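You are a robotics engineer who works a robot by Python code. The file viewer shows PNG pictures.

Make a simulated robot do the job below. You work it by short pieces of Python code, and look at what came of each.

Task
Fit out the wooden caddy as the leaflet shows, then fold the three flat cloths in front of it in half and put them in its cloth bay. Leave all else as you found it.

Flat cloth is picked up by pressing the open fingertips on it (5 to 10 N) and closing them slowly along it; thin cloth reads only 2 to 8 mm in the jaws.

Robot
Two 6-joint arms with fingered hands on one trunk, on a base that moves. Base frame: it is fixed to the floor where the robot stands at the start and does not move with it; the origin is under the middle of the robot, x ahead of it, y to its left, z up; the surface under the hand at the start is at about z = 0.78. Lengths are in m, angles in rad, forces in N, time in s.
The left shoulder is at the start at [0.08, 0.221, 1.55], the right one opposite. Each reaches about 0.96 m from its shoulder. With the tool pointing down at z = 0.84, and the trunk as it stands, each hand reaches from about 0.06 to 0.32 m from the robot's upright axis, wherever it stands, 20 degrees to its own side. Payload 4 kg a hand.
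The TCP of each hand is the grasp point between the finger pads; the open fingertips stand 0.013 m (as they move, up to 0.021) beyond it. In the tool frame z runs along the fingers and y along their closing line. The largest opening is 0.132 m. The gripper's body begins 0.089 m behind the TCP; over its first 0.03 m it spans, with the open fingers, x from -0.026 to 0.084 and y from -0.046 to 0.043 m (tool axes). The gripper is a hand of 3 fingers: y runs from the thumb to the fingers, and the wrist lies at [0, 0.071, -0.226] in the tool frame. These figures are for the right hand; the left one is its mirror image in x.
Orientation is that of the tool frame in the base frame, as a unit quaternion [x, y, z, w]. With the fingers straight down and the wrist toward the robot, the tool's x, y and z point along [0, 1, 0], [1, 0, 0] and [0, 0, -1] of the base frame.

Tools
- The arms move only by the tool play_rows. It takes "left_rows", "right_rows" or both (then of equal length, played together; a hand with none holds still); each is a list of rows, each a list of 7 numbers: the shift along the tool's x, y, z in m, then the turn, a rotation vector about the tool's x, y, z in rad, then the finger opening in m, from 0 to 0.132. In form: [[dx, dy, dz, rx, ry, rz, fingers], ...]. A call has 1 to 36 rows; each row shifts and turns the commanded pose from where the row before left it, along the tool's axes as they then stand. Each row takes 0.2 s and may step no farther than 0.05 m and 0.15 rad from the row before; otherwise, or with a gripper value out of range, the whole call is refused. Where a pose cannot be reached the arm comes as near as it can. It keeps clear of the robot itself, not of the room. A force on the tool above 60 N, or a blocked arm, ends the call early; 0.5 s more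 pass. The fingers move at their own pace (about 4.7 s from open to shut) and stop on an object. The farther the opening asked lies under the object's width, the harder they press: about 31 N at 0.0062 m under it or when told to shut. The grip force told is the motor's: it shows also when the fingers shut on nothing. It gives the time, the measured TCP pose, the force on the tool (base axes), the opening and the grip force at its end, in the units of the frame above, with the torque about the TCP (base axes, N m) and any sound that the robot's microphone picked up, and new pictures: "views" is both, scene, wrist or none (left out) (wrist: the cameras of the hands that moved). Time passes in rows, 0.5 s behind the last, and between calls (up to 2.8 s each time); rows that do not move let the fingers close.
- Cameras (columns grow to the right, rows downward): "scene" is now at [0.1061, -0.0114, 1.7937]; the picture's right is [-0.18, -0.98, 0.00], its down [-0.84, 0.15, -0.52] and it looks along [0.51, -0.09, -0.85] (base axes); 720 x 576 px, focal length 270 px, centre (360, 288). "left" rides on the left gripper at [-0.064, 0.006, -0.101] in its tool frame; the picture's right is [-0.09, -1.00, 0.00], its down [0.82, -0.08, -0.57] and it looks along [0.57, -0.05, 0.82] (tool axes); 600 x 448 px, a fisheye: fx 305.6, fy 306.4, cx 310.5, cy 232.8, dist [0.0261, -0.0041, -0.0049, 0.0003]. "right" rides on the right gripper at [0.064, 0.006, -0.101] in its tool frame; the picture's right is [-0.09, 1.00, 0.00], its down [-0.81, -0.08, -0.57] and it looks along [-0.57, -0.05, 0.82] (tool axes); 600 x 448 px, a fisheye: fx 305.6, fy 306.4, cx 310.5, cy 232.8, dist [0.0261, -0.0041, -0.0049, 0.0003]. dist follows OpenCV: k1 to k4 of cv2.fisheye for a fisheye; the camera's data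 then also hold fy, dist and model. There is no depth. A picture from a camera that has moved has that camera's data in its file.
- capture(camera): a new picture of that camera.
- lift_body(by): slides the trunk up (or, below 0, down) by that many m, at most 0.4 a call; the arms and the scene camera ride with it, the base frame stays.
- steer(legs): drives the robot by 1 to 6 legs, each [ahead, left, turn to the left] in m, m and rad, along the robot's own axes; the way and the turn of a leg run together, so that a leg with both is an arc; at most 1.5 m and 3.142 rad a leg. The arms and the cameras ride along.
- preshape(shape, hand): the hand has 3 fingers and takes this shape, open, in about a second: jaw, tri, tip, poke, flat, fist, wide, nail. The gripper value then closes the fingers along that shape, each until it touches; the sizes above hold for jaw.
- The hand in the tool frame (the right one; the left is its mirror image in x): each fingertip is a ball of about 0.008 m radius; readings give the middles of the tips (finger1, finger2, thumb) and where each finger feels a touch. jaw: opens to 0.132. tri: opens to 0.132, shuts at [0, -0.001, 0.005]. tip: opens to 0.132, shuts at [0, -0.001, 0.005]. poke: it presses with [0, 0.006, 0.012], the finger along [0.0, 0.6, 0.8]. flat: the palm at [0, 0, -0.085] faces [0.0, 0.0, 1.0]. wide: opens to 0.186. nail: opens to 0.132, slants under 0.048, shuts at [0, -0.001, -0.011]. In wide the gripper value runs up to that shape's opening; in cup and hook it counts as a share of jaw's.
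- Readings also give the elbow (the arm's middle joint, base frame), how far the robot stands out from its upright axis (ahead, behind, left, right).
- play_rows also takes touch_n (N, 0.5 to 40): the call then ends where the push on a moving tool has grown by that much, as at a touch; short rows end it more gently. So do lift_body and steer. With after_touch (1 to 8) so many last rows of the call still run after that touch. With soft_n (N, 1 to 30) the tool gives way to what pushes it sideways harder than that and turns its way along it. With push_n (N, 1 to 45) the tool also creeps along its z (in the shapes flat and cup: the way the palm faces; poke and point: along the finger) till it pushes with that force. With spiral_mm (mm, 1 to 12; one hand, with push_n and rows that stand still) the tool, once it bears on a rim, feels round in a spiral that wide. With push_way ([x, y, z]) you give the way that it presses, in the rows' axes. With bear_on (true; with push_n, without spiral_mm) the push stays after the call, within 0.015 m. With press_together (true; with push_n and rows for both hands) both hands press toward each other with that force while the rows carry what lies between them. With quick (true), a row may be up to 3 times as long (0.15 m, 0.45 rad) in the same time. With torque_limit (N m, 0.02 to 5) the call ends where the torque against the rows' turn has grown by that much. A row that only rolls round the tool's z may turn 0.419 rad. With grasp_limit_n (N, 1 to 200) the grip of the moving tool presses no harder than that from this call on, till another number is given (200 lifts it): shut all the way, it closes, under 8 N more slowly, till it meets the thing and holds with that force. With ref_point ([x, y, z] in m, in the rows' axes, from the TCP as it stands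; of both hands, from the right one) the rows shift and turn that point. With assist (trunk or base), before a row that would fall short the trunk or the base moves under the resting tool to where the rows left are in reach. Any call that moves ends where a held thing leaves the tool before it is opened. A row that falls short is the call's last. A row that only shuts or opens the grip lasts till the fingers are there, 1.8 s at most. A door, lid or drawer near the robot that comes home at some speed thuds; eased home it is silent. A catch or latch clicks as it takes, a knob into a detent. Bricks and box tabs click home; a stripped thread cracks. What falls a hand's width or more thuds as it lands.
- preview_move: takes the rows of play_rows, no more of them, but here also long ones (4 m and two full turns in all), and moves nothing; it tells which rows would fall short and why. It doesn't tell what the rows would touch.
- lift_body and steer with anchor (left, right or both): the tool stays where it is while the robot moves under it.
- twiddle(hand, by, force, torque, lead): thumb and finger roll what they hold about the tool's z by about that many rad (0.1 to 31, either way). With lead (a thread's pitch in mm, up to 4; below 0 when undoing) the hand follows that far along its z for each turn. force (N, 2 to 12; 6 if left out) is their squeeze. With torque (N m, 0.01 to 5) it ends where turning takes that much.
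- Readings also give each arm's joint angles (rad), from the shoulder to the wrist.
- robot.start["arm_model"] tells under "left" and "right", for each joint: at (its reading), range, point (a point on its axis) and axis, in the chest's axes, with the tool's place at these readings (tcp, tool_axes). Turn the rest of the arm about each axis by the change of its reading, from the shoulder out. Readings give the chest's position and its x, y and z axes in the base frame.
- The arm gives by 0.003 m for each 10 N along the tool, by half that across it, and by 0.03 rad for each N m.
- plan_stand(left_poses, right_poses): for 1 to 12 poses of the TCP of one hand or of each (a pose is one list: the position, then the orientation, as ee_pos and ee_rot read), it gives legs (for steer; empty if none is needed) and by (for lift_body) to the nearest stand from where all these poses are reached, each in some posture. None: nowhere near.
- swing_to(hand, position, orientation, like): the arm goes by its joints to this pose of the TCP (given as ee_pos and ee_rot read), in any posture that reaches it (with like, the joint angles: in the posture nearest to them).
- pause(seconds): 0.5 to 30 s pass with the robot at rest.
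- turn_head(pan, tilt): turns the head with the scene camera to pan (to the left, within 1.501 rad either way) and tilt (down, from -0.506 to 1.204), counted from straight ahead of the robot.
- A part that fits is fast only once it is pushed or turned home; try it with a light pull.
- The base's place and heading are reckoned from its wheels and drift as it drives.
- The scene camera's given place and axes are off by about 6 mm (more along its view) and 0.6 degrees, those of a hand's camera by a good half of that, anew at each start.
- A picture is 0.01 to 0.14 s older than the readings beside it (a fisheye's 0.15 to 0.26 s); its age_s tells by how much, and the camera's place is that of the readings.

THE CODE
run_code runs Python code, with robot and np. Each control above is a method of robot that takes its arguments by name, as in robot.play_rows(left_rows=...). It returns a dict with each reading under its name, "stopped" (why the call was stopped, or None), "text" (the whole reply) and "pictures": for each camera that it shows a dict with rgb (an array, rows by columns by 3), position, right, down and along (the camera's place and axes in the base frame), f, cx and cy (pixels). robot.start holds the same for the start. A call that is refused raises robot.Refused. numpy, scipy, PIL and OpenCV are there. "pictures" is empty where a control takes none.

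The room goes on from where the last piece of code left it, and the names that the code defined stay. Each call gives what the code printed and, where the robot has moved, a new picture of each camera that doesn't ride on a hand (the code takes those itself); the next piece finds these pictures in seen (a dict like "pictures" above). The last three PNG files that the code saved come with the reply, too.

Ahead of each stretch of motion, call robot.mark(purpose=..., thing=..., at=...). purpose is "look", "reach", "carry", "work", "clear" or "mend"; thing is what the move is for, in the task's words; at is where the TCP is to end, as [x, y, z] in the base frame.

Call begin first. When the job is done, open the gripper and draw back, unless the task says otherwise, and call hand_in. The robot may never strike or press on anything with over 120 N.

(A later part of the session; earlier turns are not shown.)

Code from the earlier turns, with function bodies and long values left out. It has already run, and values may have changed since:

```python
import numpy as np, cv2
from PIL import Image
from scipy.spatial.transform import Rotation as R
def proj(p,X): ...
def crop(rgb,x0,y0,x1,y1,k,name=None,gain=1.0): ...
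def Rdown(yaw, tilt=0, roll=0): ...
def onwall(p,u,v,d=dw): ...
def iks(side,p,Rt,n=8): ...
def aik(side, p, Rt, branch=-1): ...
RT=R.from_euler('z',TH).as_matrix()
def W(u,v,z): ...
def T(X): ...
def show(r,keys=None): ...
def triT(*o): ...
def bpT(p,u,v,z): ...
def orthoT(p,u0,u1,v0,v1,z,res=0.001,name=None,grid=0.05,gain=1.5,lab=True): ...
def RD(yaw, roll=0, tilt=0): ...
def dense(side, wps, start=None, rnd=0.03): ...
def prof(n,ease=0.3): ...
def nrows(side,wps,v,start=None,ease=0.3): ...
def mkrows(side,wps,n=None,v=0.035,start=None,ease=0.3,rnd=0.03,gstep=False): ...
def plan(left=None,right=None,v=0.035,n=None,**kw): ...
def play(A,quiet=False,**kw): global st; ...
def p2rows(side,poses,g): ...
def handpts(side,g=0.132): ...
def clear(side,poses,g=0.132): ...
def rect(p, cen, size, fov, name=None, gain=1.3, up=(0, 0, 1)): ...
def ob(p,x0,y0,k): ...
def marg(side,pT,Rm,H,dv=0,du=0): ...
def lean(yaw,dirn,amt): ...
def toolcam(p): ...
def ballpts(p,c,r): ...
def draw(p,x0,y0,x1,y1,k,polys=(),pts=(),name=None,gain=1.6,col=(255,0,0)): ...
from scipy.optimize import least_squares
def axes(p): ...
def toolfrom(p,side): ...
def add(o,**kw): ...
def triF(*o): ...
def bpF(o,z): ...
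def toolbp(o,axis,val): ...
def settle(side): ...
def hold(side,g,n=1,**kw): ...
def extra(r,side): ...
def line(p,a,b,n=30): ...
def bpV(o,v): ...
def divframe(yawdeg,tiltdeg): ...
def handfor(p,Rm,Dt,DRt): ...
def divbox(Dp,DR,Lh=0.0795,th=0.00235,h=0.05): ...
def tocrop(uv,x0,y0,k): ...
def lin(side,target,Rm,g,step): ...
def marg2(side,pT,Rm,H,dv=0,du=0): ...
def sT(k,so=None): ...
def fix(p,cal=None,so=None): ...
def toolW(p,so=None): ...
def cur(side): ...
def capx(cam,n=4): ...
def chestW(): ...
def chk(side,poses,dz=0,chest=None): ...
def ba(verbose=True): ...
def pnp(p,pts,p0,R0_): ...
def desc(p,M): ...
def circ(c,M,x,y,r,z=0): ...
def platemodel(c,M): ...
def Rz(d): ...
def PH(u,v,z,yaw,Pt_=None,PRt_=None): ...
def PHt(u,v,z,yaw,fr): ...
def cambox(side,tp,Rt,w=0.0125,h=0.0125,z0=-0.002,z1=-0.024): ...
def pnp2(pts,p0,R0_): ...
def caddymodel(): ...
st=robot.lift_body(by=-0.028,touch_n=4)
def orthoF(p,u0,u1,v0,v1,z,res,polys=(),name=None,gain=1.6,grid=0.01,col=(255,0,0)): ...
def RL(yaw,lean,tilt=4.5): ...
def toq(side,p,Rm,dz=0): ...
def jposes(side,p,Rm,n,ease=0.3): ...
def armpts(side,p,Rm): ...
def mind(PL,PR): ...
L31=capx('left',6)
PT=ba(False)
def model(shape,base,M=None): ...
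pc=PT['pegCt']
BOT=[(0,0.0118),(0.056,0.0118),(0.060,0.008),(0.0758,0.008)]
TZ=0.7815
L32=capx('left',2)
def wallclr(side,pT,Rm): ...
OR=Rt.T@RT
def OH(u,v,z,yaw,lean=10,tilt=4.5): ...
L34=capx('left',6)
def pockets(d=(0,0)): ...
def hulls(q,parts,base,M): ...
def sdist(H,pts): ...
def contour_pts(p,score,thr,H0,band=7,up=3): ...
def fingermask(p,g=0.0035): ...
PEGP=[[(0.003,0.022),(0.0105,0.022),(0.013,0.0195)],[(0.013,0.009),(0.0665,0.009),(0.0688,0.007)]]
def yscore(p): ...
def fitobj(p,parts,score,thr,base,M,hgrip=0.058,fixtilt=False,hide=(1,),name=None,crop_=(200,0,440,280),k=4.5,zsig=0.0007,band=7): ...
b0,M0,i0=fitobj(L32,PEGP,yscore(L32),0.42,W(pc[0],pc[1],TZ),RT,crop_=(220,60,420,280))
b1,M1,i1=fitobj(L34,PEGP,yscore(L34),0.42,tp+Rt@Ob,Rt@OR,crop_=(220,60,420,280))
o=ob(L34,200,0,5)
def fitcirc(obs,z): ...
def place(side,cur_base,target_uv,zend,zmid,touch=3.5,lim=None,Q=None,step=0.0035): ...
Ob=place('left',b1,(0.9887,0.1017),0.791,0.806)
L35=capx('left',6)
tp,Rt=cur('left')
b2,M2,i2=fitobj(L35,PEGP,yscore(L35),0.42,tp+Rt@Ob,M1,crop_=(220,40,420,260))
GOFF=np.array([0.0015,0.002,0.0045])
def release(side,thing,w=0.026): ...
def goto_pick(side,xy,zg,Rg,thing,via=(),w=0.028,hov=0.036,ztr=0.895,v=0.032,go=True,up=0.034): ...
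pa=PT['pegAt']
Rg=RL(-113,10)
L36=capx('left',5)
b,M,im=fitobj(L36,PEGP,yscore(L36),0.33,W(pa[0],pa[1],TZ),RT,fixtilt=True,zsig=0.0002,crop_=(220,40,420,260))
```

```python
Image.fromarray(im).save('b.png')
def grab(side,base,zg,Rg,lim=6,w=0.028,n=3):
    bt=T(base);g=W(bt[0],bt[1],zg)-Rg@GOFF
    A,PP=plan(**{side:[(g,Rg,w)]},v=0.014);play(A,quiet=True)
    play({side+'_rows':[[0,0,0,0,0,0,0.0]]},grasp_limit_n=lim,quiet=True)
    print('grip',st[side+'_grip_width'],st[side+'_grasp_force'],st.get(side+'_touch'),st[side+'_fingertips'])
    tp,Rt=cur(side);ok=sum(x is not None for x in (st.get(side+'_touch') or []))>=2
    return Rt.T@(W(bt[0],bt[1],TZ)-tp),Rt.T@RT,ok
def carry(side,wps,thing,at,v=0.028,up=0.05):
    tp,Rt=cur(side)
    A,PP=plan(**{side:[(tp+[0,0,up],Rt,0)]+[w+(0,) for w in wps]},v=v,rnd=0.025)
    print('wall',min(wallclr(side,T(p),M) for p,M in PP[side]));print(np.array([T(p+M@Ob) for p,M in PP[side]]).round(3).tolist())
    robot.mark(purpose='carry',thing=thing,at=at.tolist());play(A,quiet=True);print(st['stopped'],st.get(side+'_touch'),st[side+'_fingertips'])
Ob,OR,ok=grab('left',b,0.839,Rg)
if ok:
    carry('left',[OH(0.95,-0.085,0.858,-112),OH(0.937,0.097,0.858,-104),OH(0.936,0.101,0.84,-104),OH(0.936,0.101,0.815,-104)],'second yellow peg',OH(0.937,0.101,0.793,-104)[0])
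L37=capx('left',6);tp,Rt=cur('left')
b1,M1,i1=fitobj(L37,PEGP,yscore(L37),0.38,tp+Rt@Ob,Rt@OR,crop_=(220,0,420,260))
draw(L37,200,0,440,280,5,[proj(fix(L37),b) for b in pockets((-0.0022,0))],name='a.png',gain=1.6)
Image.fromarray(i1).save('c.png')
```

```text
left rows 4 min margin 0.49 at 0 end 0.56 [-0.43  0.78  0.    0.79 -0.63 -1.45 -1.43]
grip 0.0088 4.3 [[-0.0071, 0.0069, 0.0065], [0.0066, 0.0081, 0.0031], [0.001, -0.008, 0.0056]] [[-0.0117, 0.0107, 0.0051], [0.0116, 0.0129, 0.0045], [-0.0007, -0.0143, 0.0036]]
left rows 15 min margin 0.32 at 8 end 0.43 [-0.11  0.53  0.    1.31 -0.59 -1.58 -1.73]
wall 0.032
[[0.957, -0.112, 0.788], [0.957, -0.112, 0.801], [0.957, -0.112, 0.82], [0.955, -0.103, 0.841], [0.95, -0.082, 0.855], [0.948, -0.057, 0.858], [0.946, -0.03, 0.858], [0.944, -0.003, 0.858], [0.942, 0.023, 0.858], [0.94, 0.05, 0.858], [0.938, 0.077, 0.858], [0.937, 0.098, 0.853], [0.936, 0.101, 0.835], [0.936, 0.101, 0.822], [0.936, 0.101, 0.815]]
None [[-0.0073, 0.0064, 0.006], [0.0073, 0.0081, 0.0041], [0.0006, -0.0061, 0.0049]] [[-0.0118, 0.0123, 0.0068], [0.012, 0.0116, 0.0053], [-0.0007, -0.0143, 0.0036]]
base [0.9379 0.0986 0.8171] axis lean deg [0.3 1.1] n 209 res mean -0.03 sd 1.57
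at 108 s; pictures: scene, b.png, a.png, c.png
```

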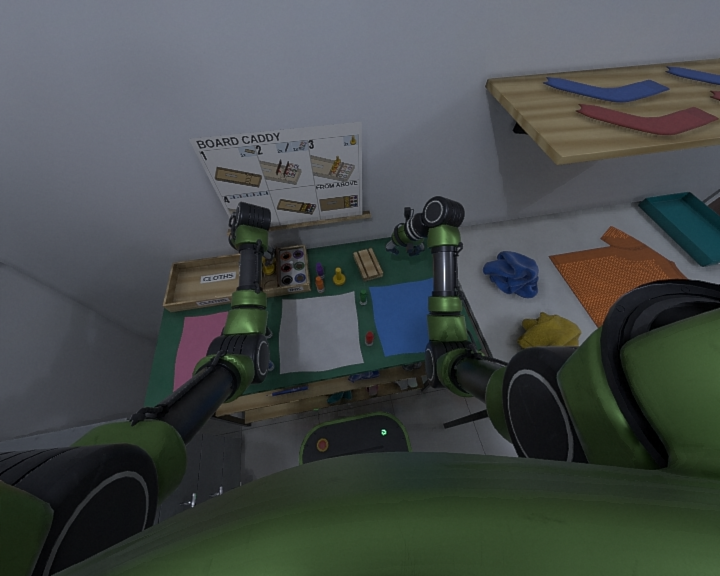

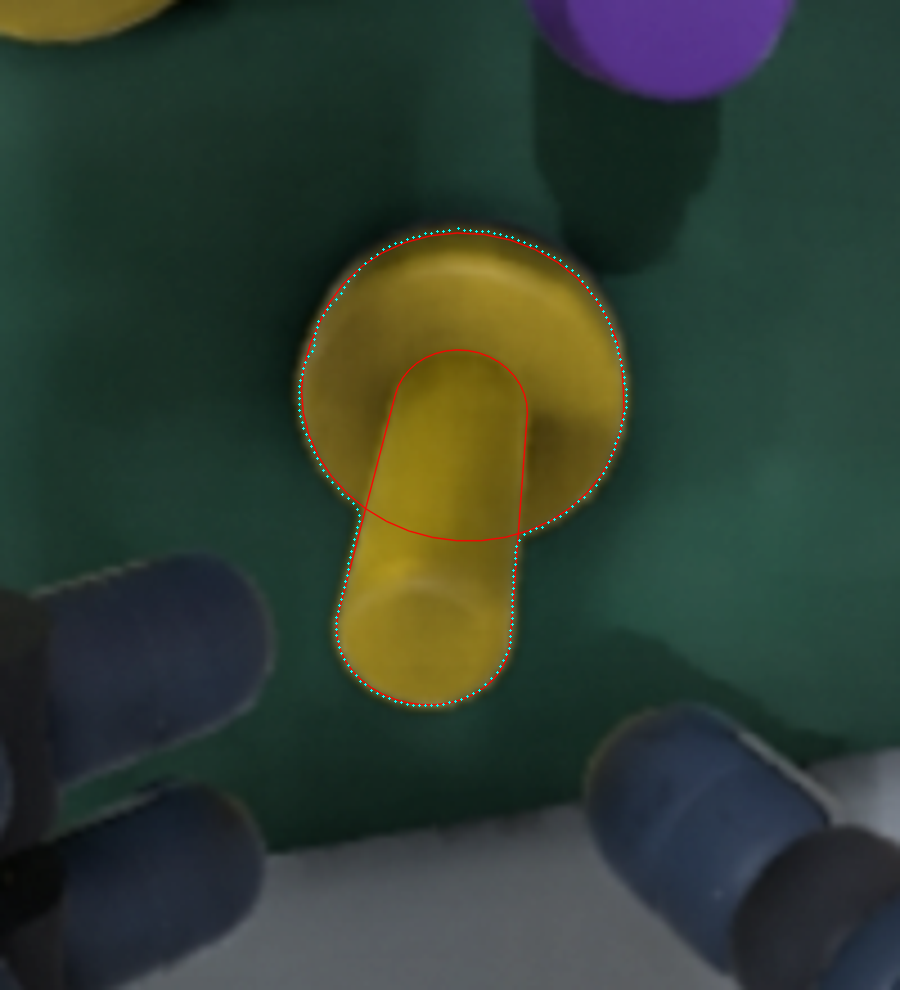

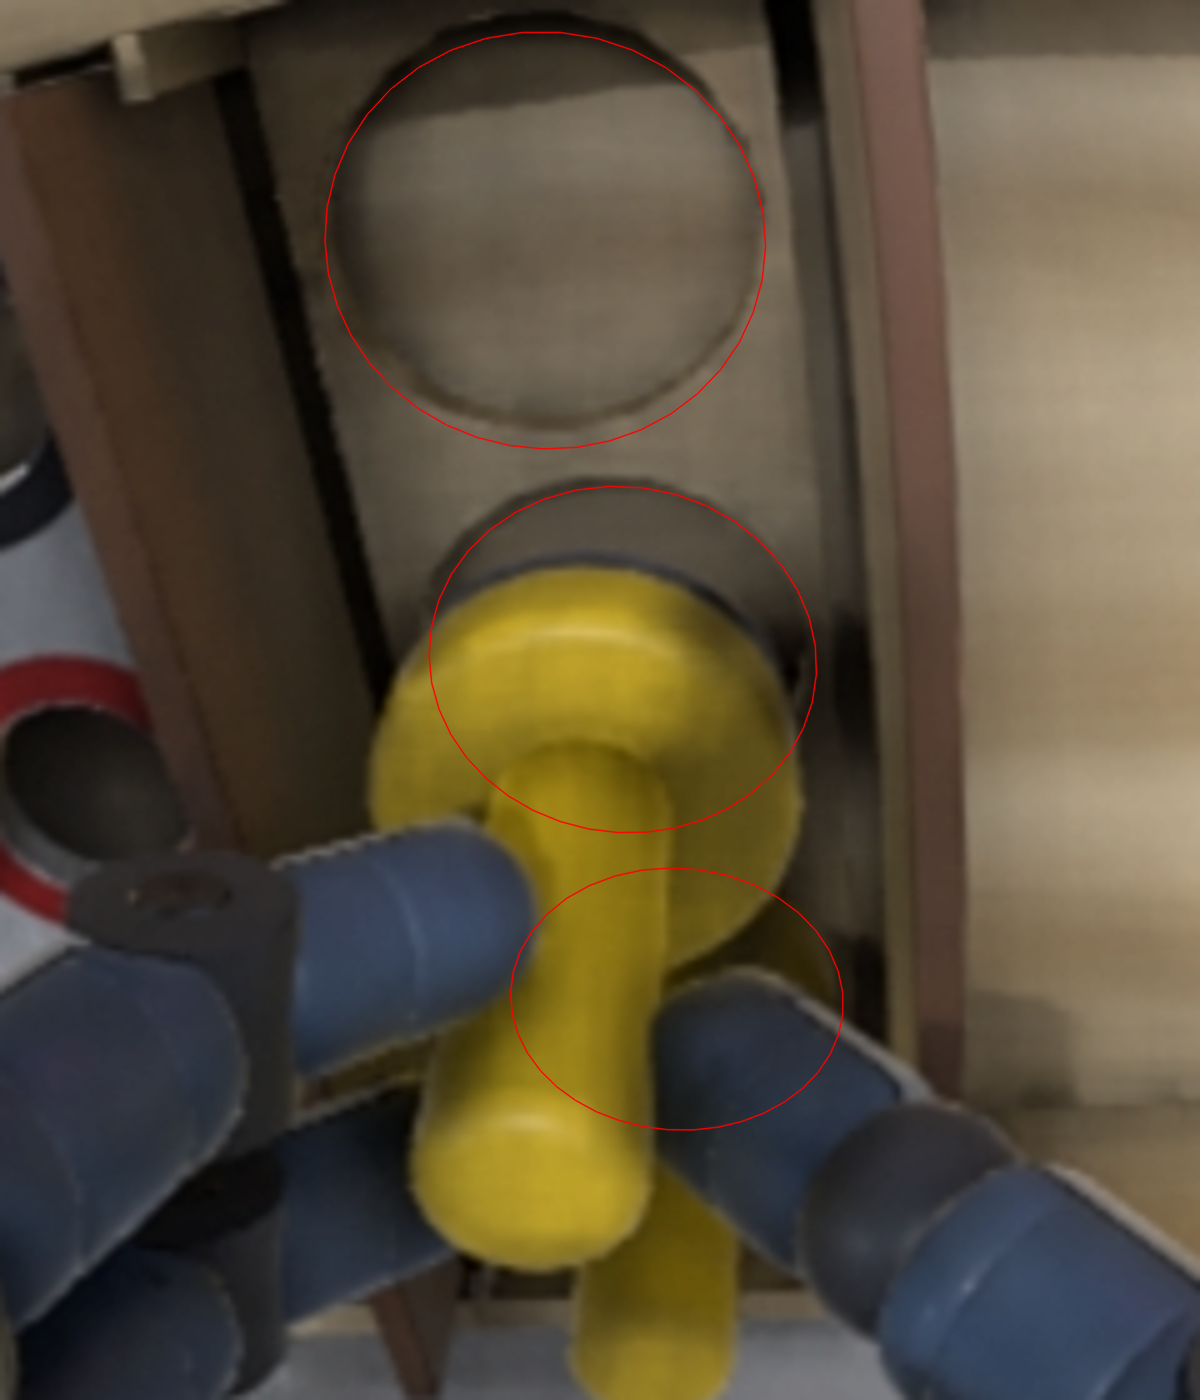

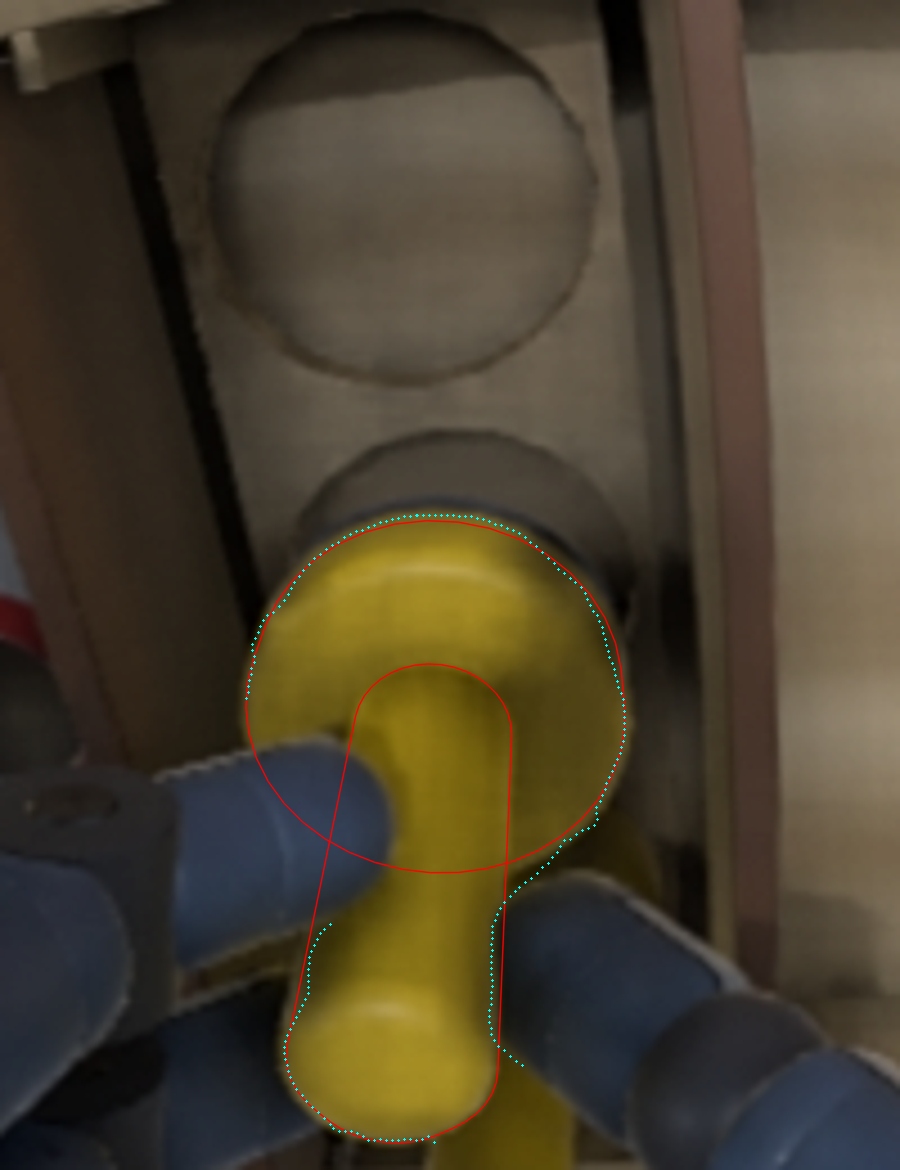

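```python
tp,Rt=toolW(L37);print(T(tp+Rt@Ob))
b1,M1,i1=fitobj(L37,PEGP,yscore(L37),0.38,tp+Rt@Ob,Rt@OR,crop_=(220,0,420,260),zsig=0.0001)
o=ob(L37,200,0,5)
print(fitcirc([o(*xy) for xy in [(555,11),(420,48),(335,160),(380,345),(550,432),(700,365),(762,205),(700,75)]],0.798))
P_=np.array([bpF(o(*xy),0.798)[:2] for xy in [(432,585),(480,518),(610,476),(740,515),(795,590)]])
c2=least_squares(lambda c:np.linalg.norm(P_-c,axis=1)-0.023,[0.937,0.101]);print(c2.x,c2.fun)
```

```text
[0.93623086 0.10014076 0.81605228]
base [0.9381 0.0986 0.8161] axis lean deg [1.  0.8] n 209 res mean -0.19 sd 1.61
(array([0.8835, 0.1007]), np.float64(0.0229), array([ 0.0002,  0.    ,  0.    , -0.0005,  0.0007, -0.0003, -0.0001,
        0.    ]))
[0.93537707 0.10054848] [ 7.94566316e-05  1.39893020e-04 -3.55147066e-04  2.85533869e-04
 -1.69182539e-05]
at 108 s; pictures: none, as the robot has not moved
```

```python
Ob=place('left',b1,(0.9355,0.1007),0.7915,0.805)
L38=capx('left',5)
draw(L38,220,0,420,260,4.5,[],gain=2,name='a.png')
```

```text
stopped in row 7 (left hand): the force on the tool changed by as much as was asked; the commanded pose now lies on the row's line, as far along as the tool got [-0.2, -0.7, 0.4] [[-0.007, 0.0076, 0.0063], [0.0065, 0.0085, 0.0038], [0.0013, -0.0069, 0.004]] base now [0.9357 0.1008 0.7933]
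at 110 s; pictures: scene, a.png
```

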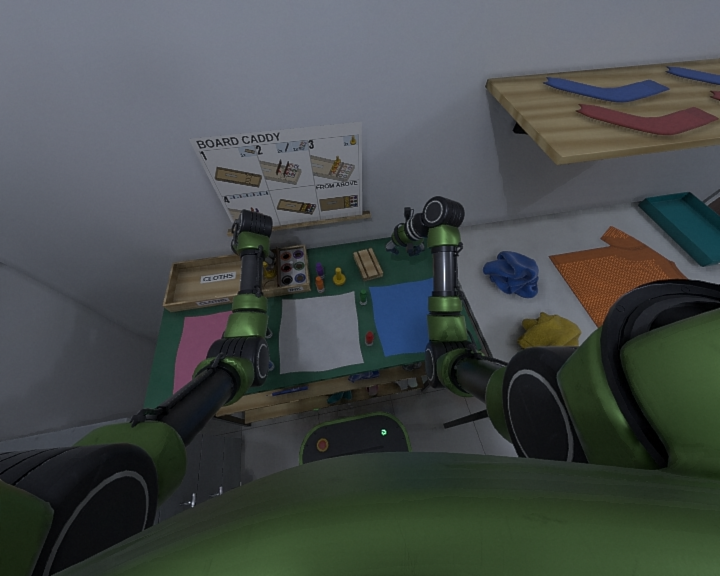

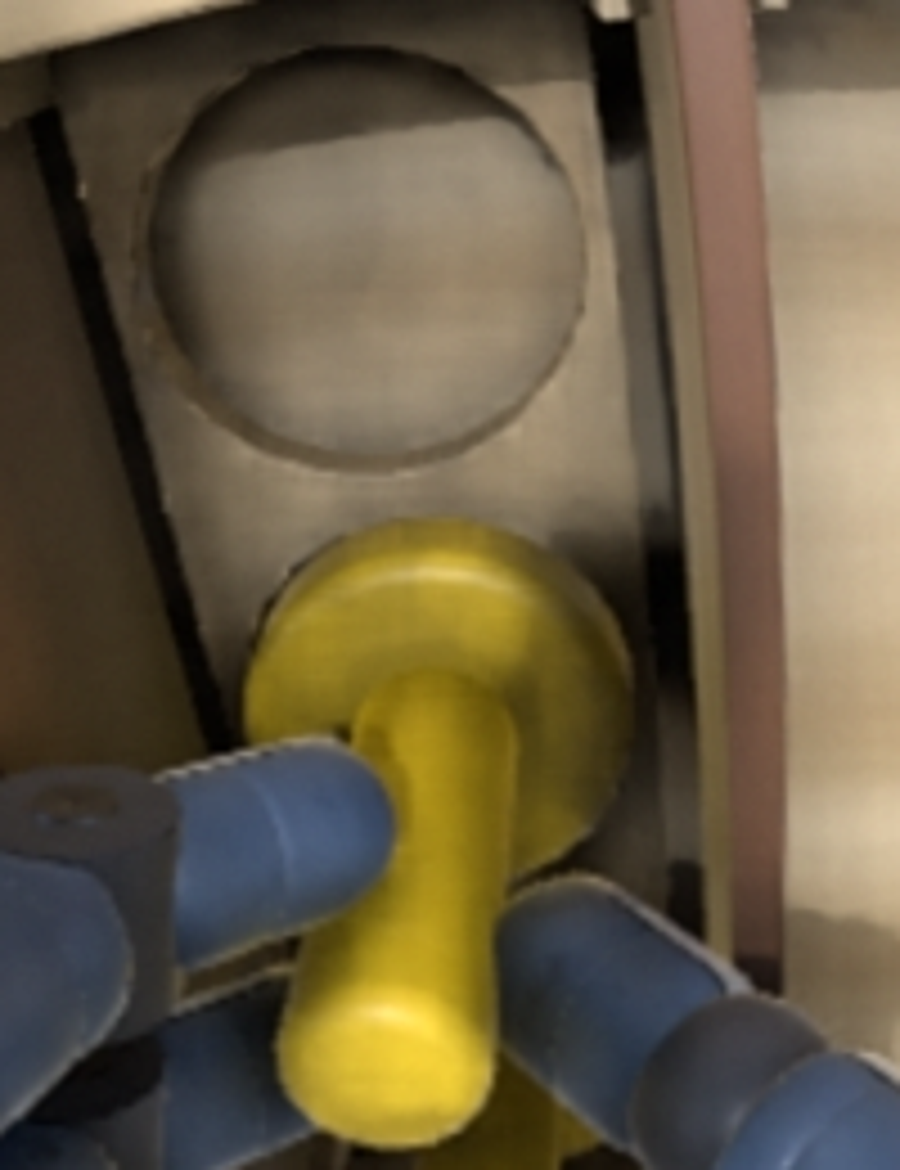

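```python
release('left','second yellow peg')
pb=PT['pegBt'];Rg=RL(-106,10)
g=goto_pick('left',pb,0.839,Rg,'third yellow peg',via=[((0.925,0.07,0.897),RL(-105,10))],hov=0.04,ztr=0.897)
L39=capx('left',5)
b,M,im=fitobj(L39,PEGP,yscore(L39),0.33,W(pb[0],pb[1],TZ),RT,fixtilt=True,zsig=0.0001,crop_=(220,40,420,260),name='b.png')
crop(L39['rgb'],0,0,600,448,2,'a.png',gain=1.4)
```

```text
left rows 12 min margin 0.19 at 9 end 0.21 [-0.54  0.58  0.    1.26 -0.66 -1.8  -1.41]
wall 0.0657 zmin 0.866 umax 0.947
None [ 0.8722 -0.1343  0.8829]
base [ 0.8737 -0.1377  0.7816] axis lean deg [0. 0.] n 191 res mean -0.41 sd 0.50
at 114 s; pictures: scene, b.png, a.png
```

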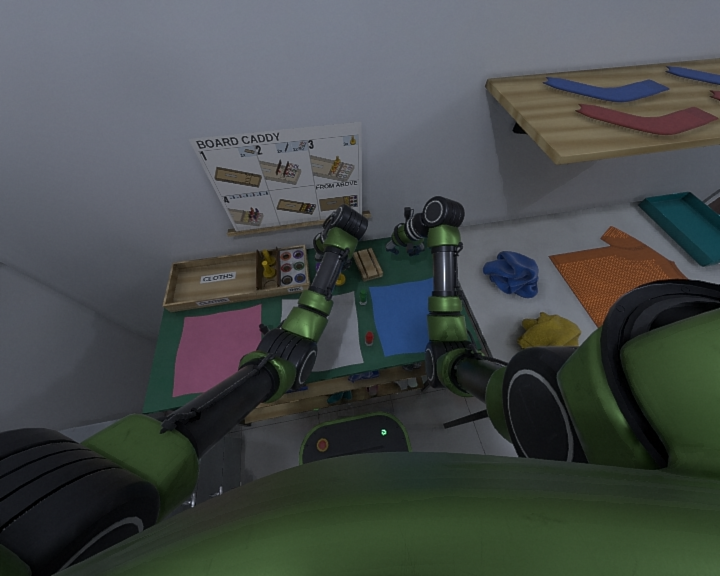

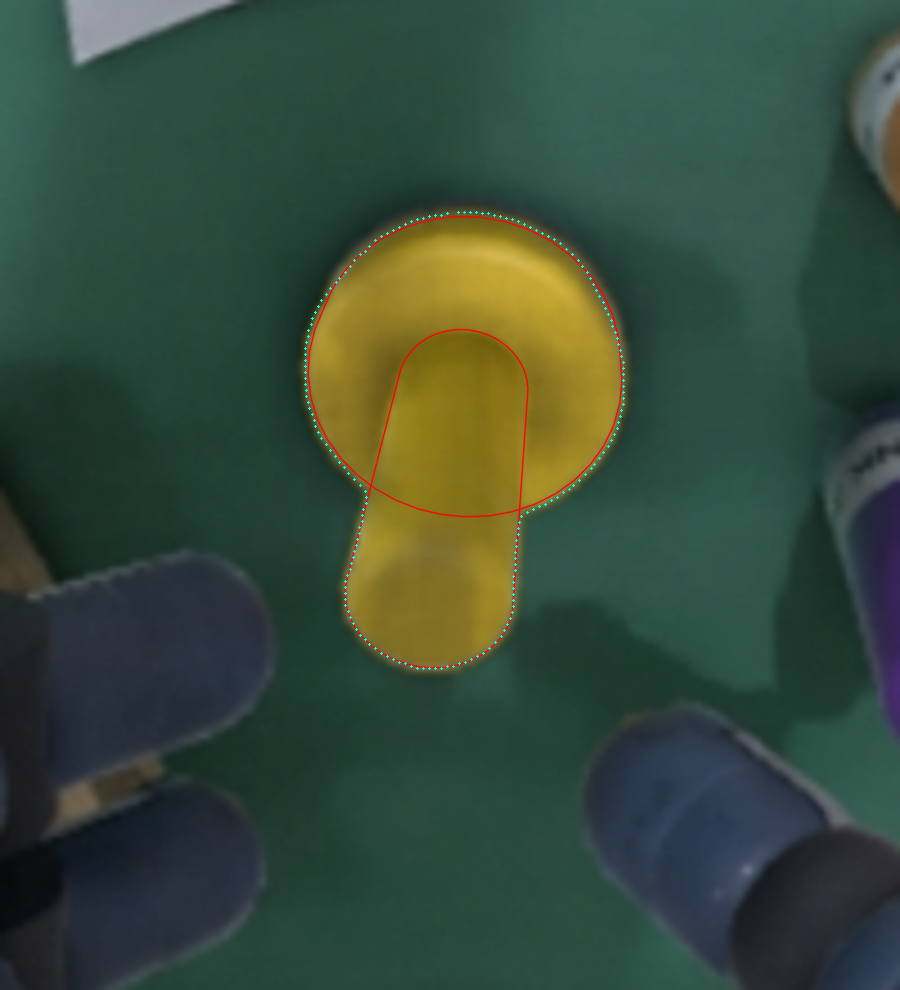

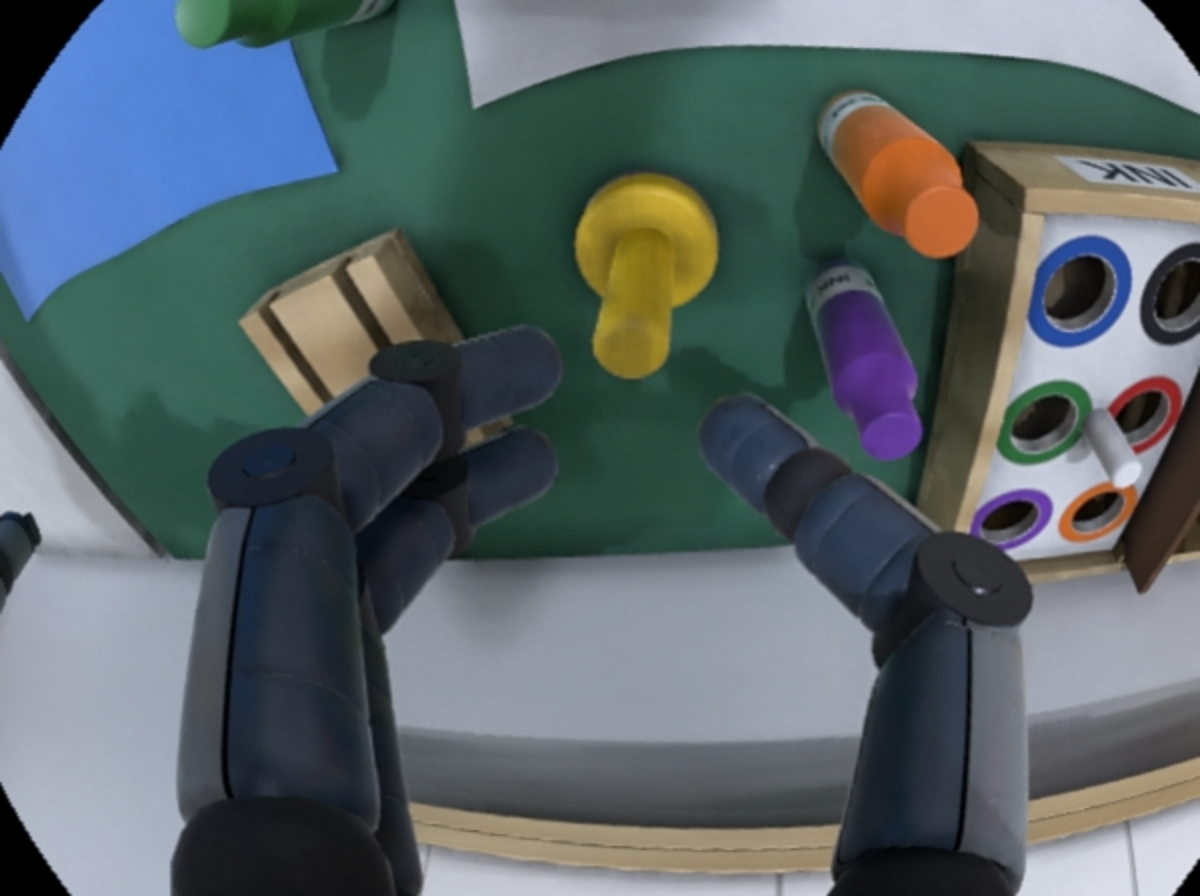

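```python
o=ob(L38,220,0,4.5)
print(fitcirc([o(*xy) for xy in [(365,43),(230,92),(148,240),(200,405),(380,473),(520,405),(585,250),(520,100)]],0.798))
Ob,OR,ok=grab('left',b,0.839,Rg)
if ok:
    carry('left',[OH(0.875,-0.11,0.871,-111),OH(0.884,0.02,0.868,-108),OH(0.884,0.099,0.86,-105),OH(0.884,0.102,0.84,-105),OH(0.884,0.102,0.815,-105)],'third yellow peg',OH(0.884,0.101,0.793,-105)[0],up=0.068)
L40=capx('left',6);tp,Rt=cur('left');print(T(tp+Rt@Ob))
b1,M1,i1=fitobj(L40,PEGP,yscore(L40),0.38,tp+Rt@Ob,Rt@OR,crop_=(220,0,420,260),zsig=0.0001,name='b.png')
draw(L40,150,0,470,280,4,[proj(fix(L40),b) for b in [circ(W(0.8835,0.1007,0.798),RT,0,0,0.023)]],name='a.png',gain=1.6)
```

```text
(array([0.8838, 0.101 ]), np.float64(0.023), array([ 0.0003, -0.0004, -0.0006,  0.0006,  0.0004, -0.0007, -0.0003,
        0.0007]))
left rows 4 min margin 0.22 at 0 end 0.29 [-0.54  0.57  0.    1.16 -0.65 -1.71 -1.35]
grip 0.0097 5.5 [[-0.0073, 0.0082, 0.0054], [0.0075, 0.0084, 0.0041], [0.0005, -0.0061, 0.0043]] [[-0.0117, 0.0125, 0.0048], [0.0126, 0.0117, 0.0058], [-0.0002, -0.0128, 0.0042]]
left rows 17 min margin 0.16 at 4 end 0.36 [-0.11  0.39  0.    1.55 -0.59 -1.65 -1.79]
wall 0.1131
[[0.874, -0.138, 0.788], [0.874, -0.138, 0.8], [0.874, -0.138, 0.817], [0.874, -0.137, 0.839], [0.874, -0.124, 0.86], [0.876, -0.101, 0.87], [0.877, -0.075, 0.87], [0.879, -0.048, 0.87], [0.881, -0.021, 0.869], [0.883, 0.006, 0.868], [0.884, 0.033, 0.867], [0.884, 0.059, 0.864], [0.884, 0.086, 0.861], [0.884, 0.1, 0.851], [0.884, 0.102, 0.834], [0.884, 0.102, 0.822], [0.884, 0.102, 0.815]]
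None [[-0.0072, 0.0084, 0.0044], [0.0071, 0.0077, 0.0032], [-0.0002, -0.0061, 0.0034]] [[-0.0117, 0.0125, 0.0048], [0.0126, 0.0117, 0.0058], [-0.0002, -0.0128, 0.0042]]
[0.88494338 0.10304727 0.81525291]
base [0.8858 0.1026 0.8153] axis lean deg [ 0.8 -0.4] n 203 res mean -0.17 sd 1.61
at 121 s; pictures: scene, b.png, a.png
```

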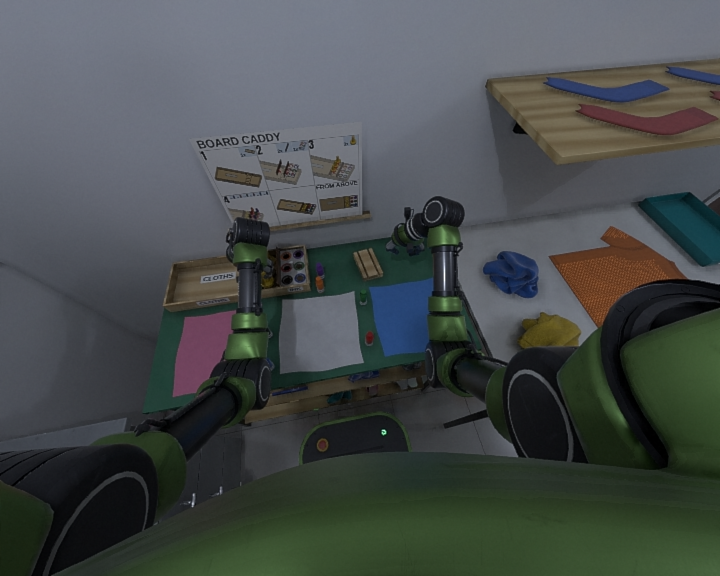

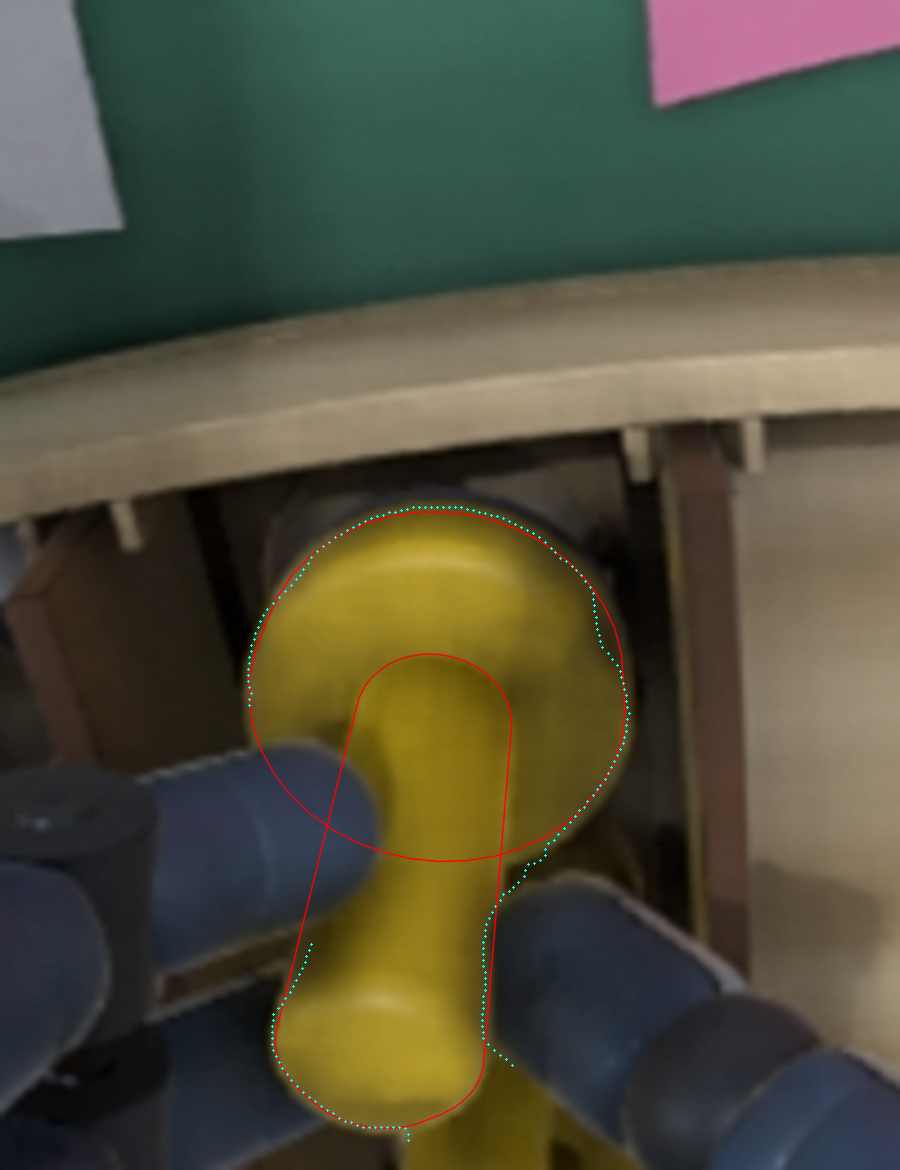

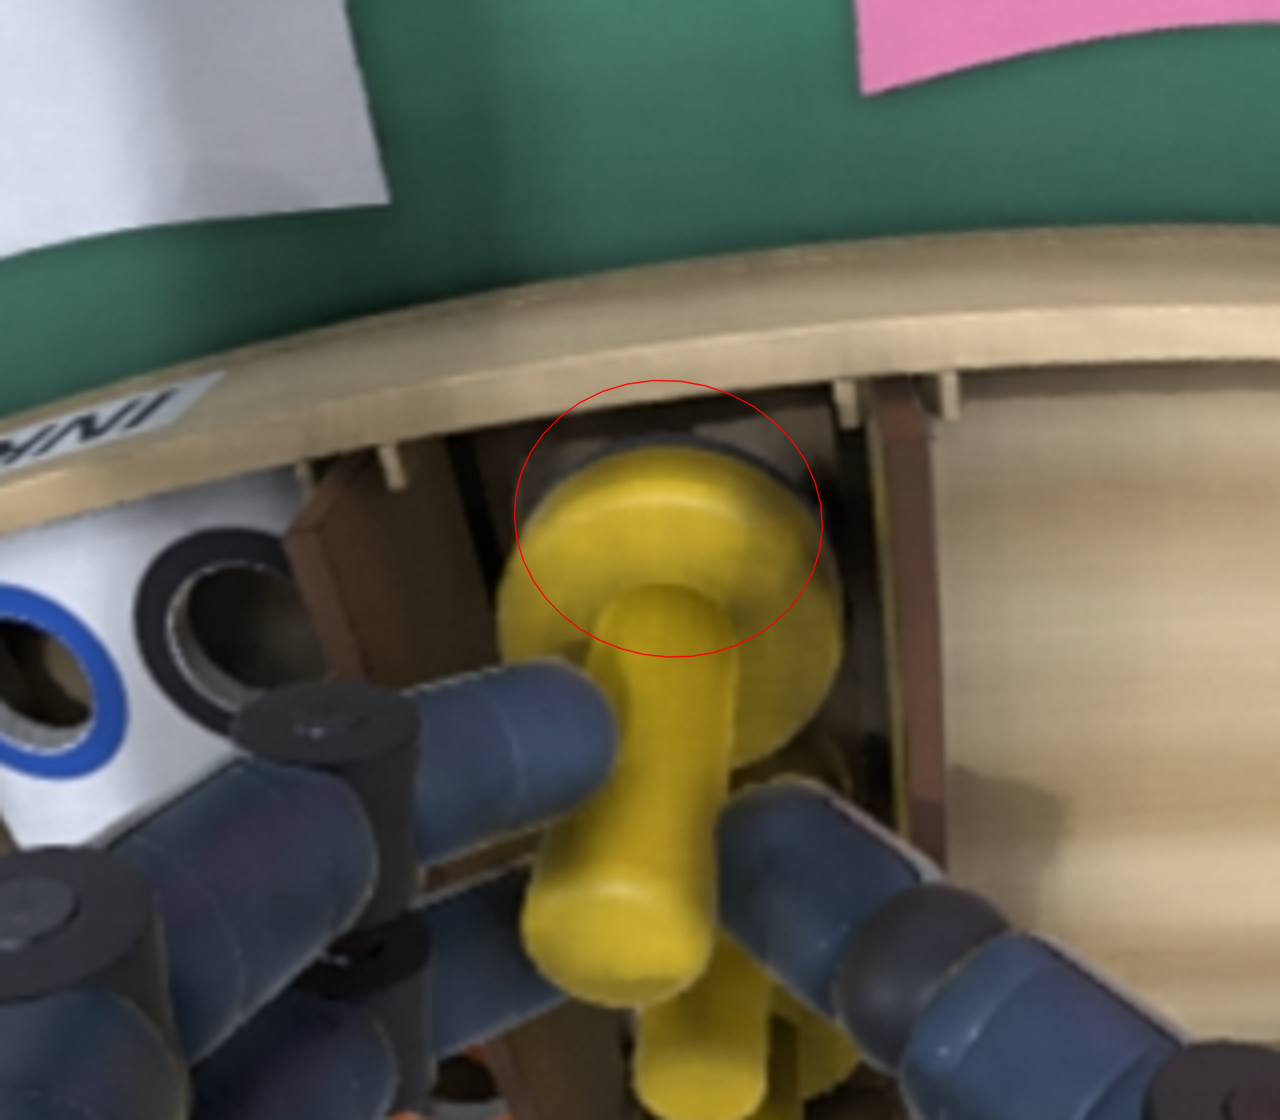

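```python
o=ob(L40,220,0,4.5);ra=bpF(o(121,500),0.8268);rb=bpF(o(634,428),0.8268);print(ra,rb,(ra+rb)/2)
u1=(ra[0]+rb[0])/2+0.0295;print(u1)
Ob=place('left',b1,((u1+0.8838)/2,((ra[1]+rb[1])/2+0.101)/2),0.7915,0.805)
L41=capx('left',5)
draw(L41,150,0,470,280,4,[],gain=2,name='a.png')
```

```text
[0.8541 0.0732 0.8268] [0.854  0.1285 0.8268] [0.85405 0.10085 0.8268 ]
0.88355
None [1.0, -0.6, 3.2] [[-0.0067, 0.0074, 0.0048], [0.0075, 0.0081, 0.0034], [0.0002, -0.0059, 0.004]] base now [0.884  0.1003 0.7931]
at 123 s; pictures: scene, a.png
```

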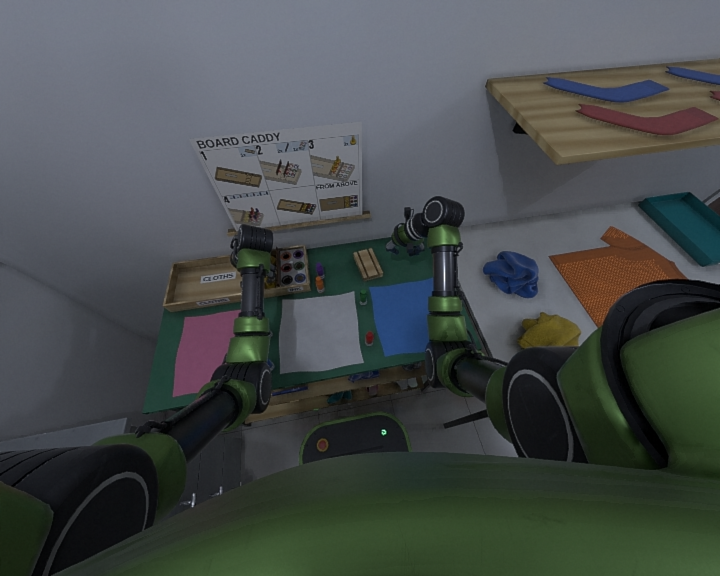

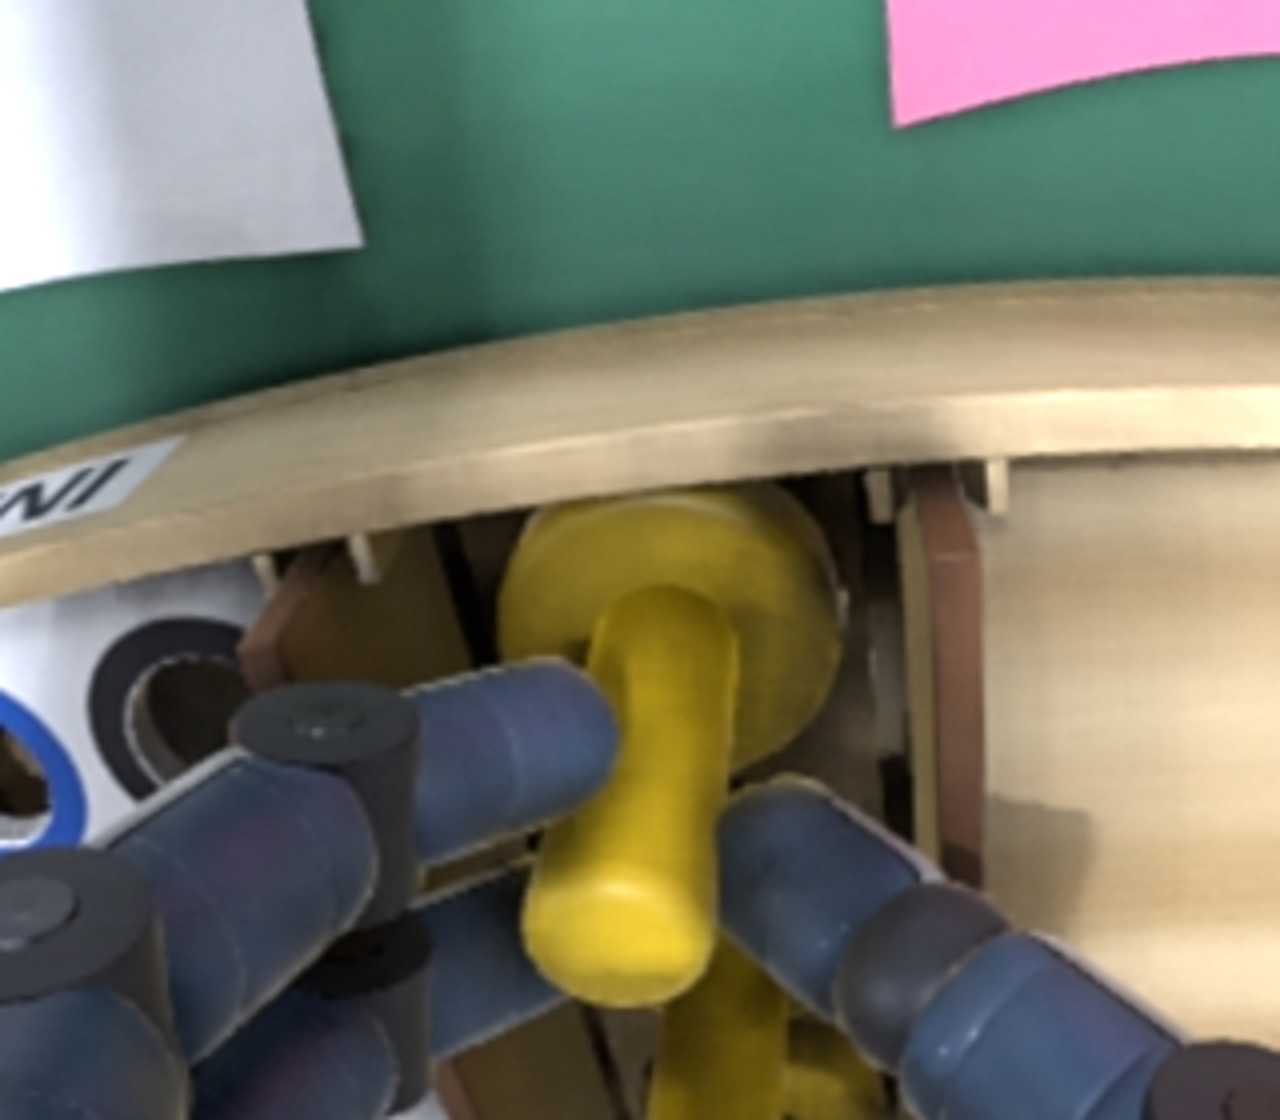

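```python
a_=ob(L34,0,0,2.2);b_=ob(L39,0,0,2);c_=ob(L31,0,0,2.5)
print('purple',triF(a_(341,348),b_(1012,520),c_(688,806)),'green',triF(a_(283,180),b_(1044,421),c_(641,738)),'red',triF(a_(437,152),b_(1143,413),c_(748,734)))
release('left','third yellow peg')
pu=PT['purt'];Rg=RL(-105,10)
g=goto_pick('left',pu,0.8495,Rg,'purple ink bottle',via=[((0.885,0.07,0.897),RL(-105,10))],hov=0.03,ztr=0.897,w=0.026)
L42=capx('left',5)
BOTP=[[(0.0,0.0118),(0.056,0.0118),(0.060,0.008)],[(0.06,0.008),(0.0758,0.008)]]
draw(L42,220,40,420,260,5,[proj(fix(L42),b) for b in model(BOT,W(pu[0],pu[1],TZ))],name='b.png')
crop(L42['rgb'],0,0,600,448,2,'a.png',gain=1.4)
```

```text
purple (array([ 0.9872, -0.0033,  0.818 ]), [[-1.1, -0.8], [-0.5, 0.3], [1.0, 0.1]]) green (array([ 0.9355, -0.0043,  0.8174]), [[-0.3, -1.5], [-0.7, 0.8], [0.6, 0.2]]) red (array([0.9349, 0.0405, 0.8179]), [[-2.4, -2.3], [-0.9, 1.8], [1.9, -0.6]])
left rows 10 min margin 0.23 at 7 end 0.26 [-0.42  0.57  0.    1.27 -0.65 -1.75 -1.49]
wall 0.0963 zmin 0.867 umax 0.925
None [ 0.8992 -0.0732  0.8845]
at 127 s; pictures: scene, b.png, a.png
```

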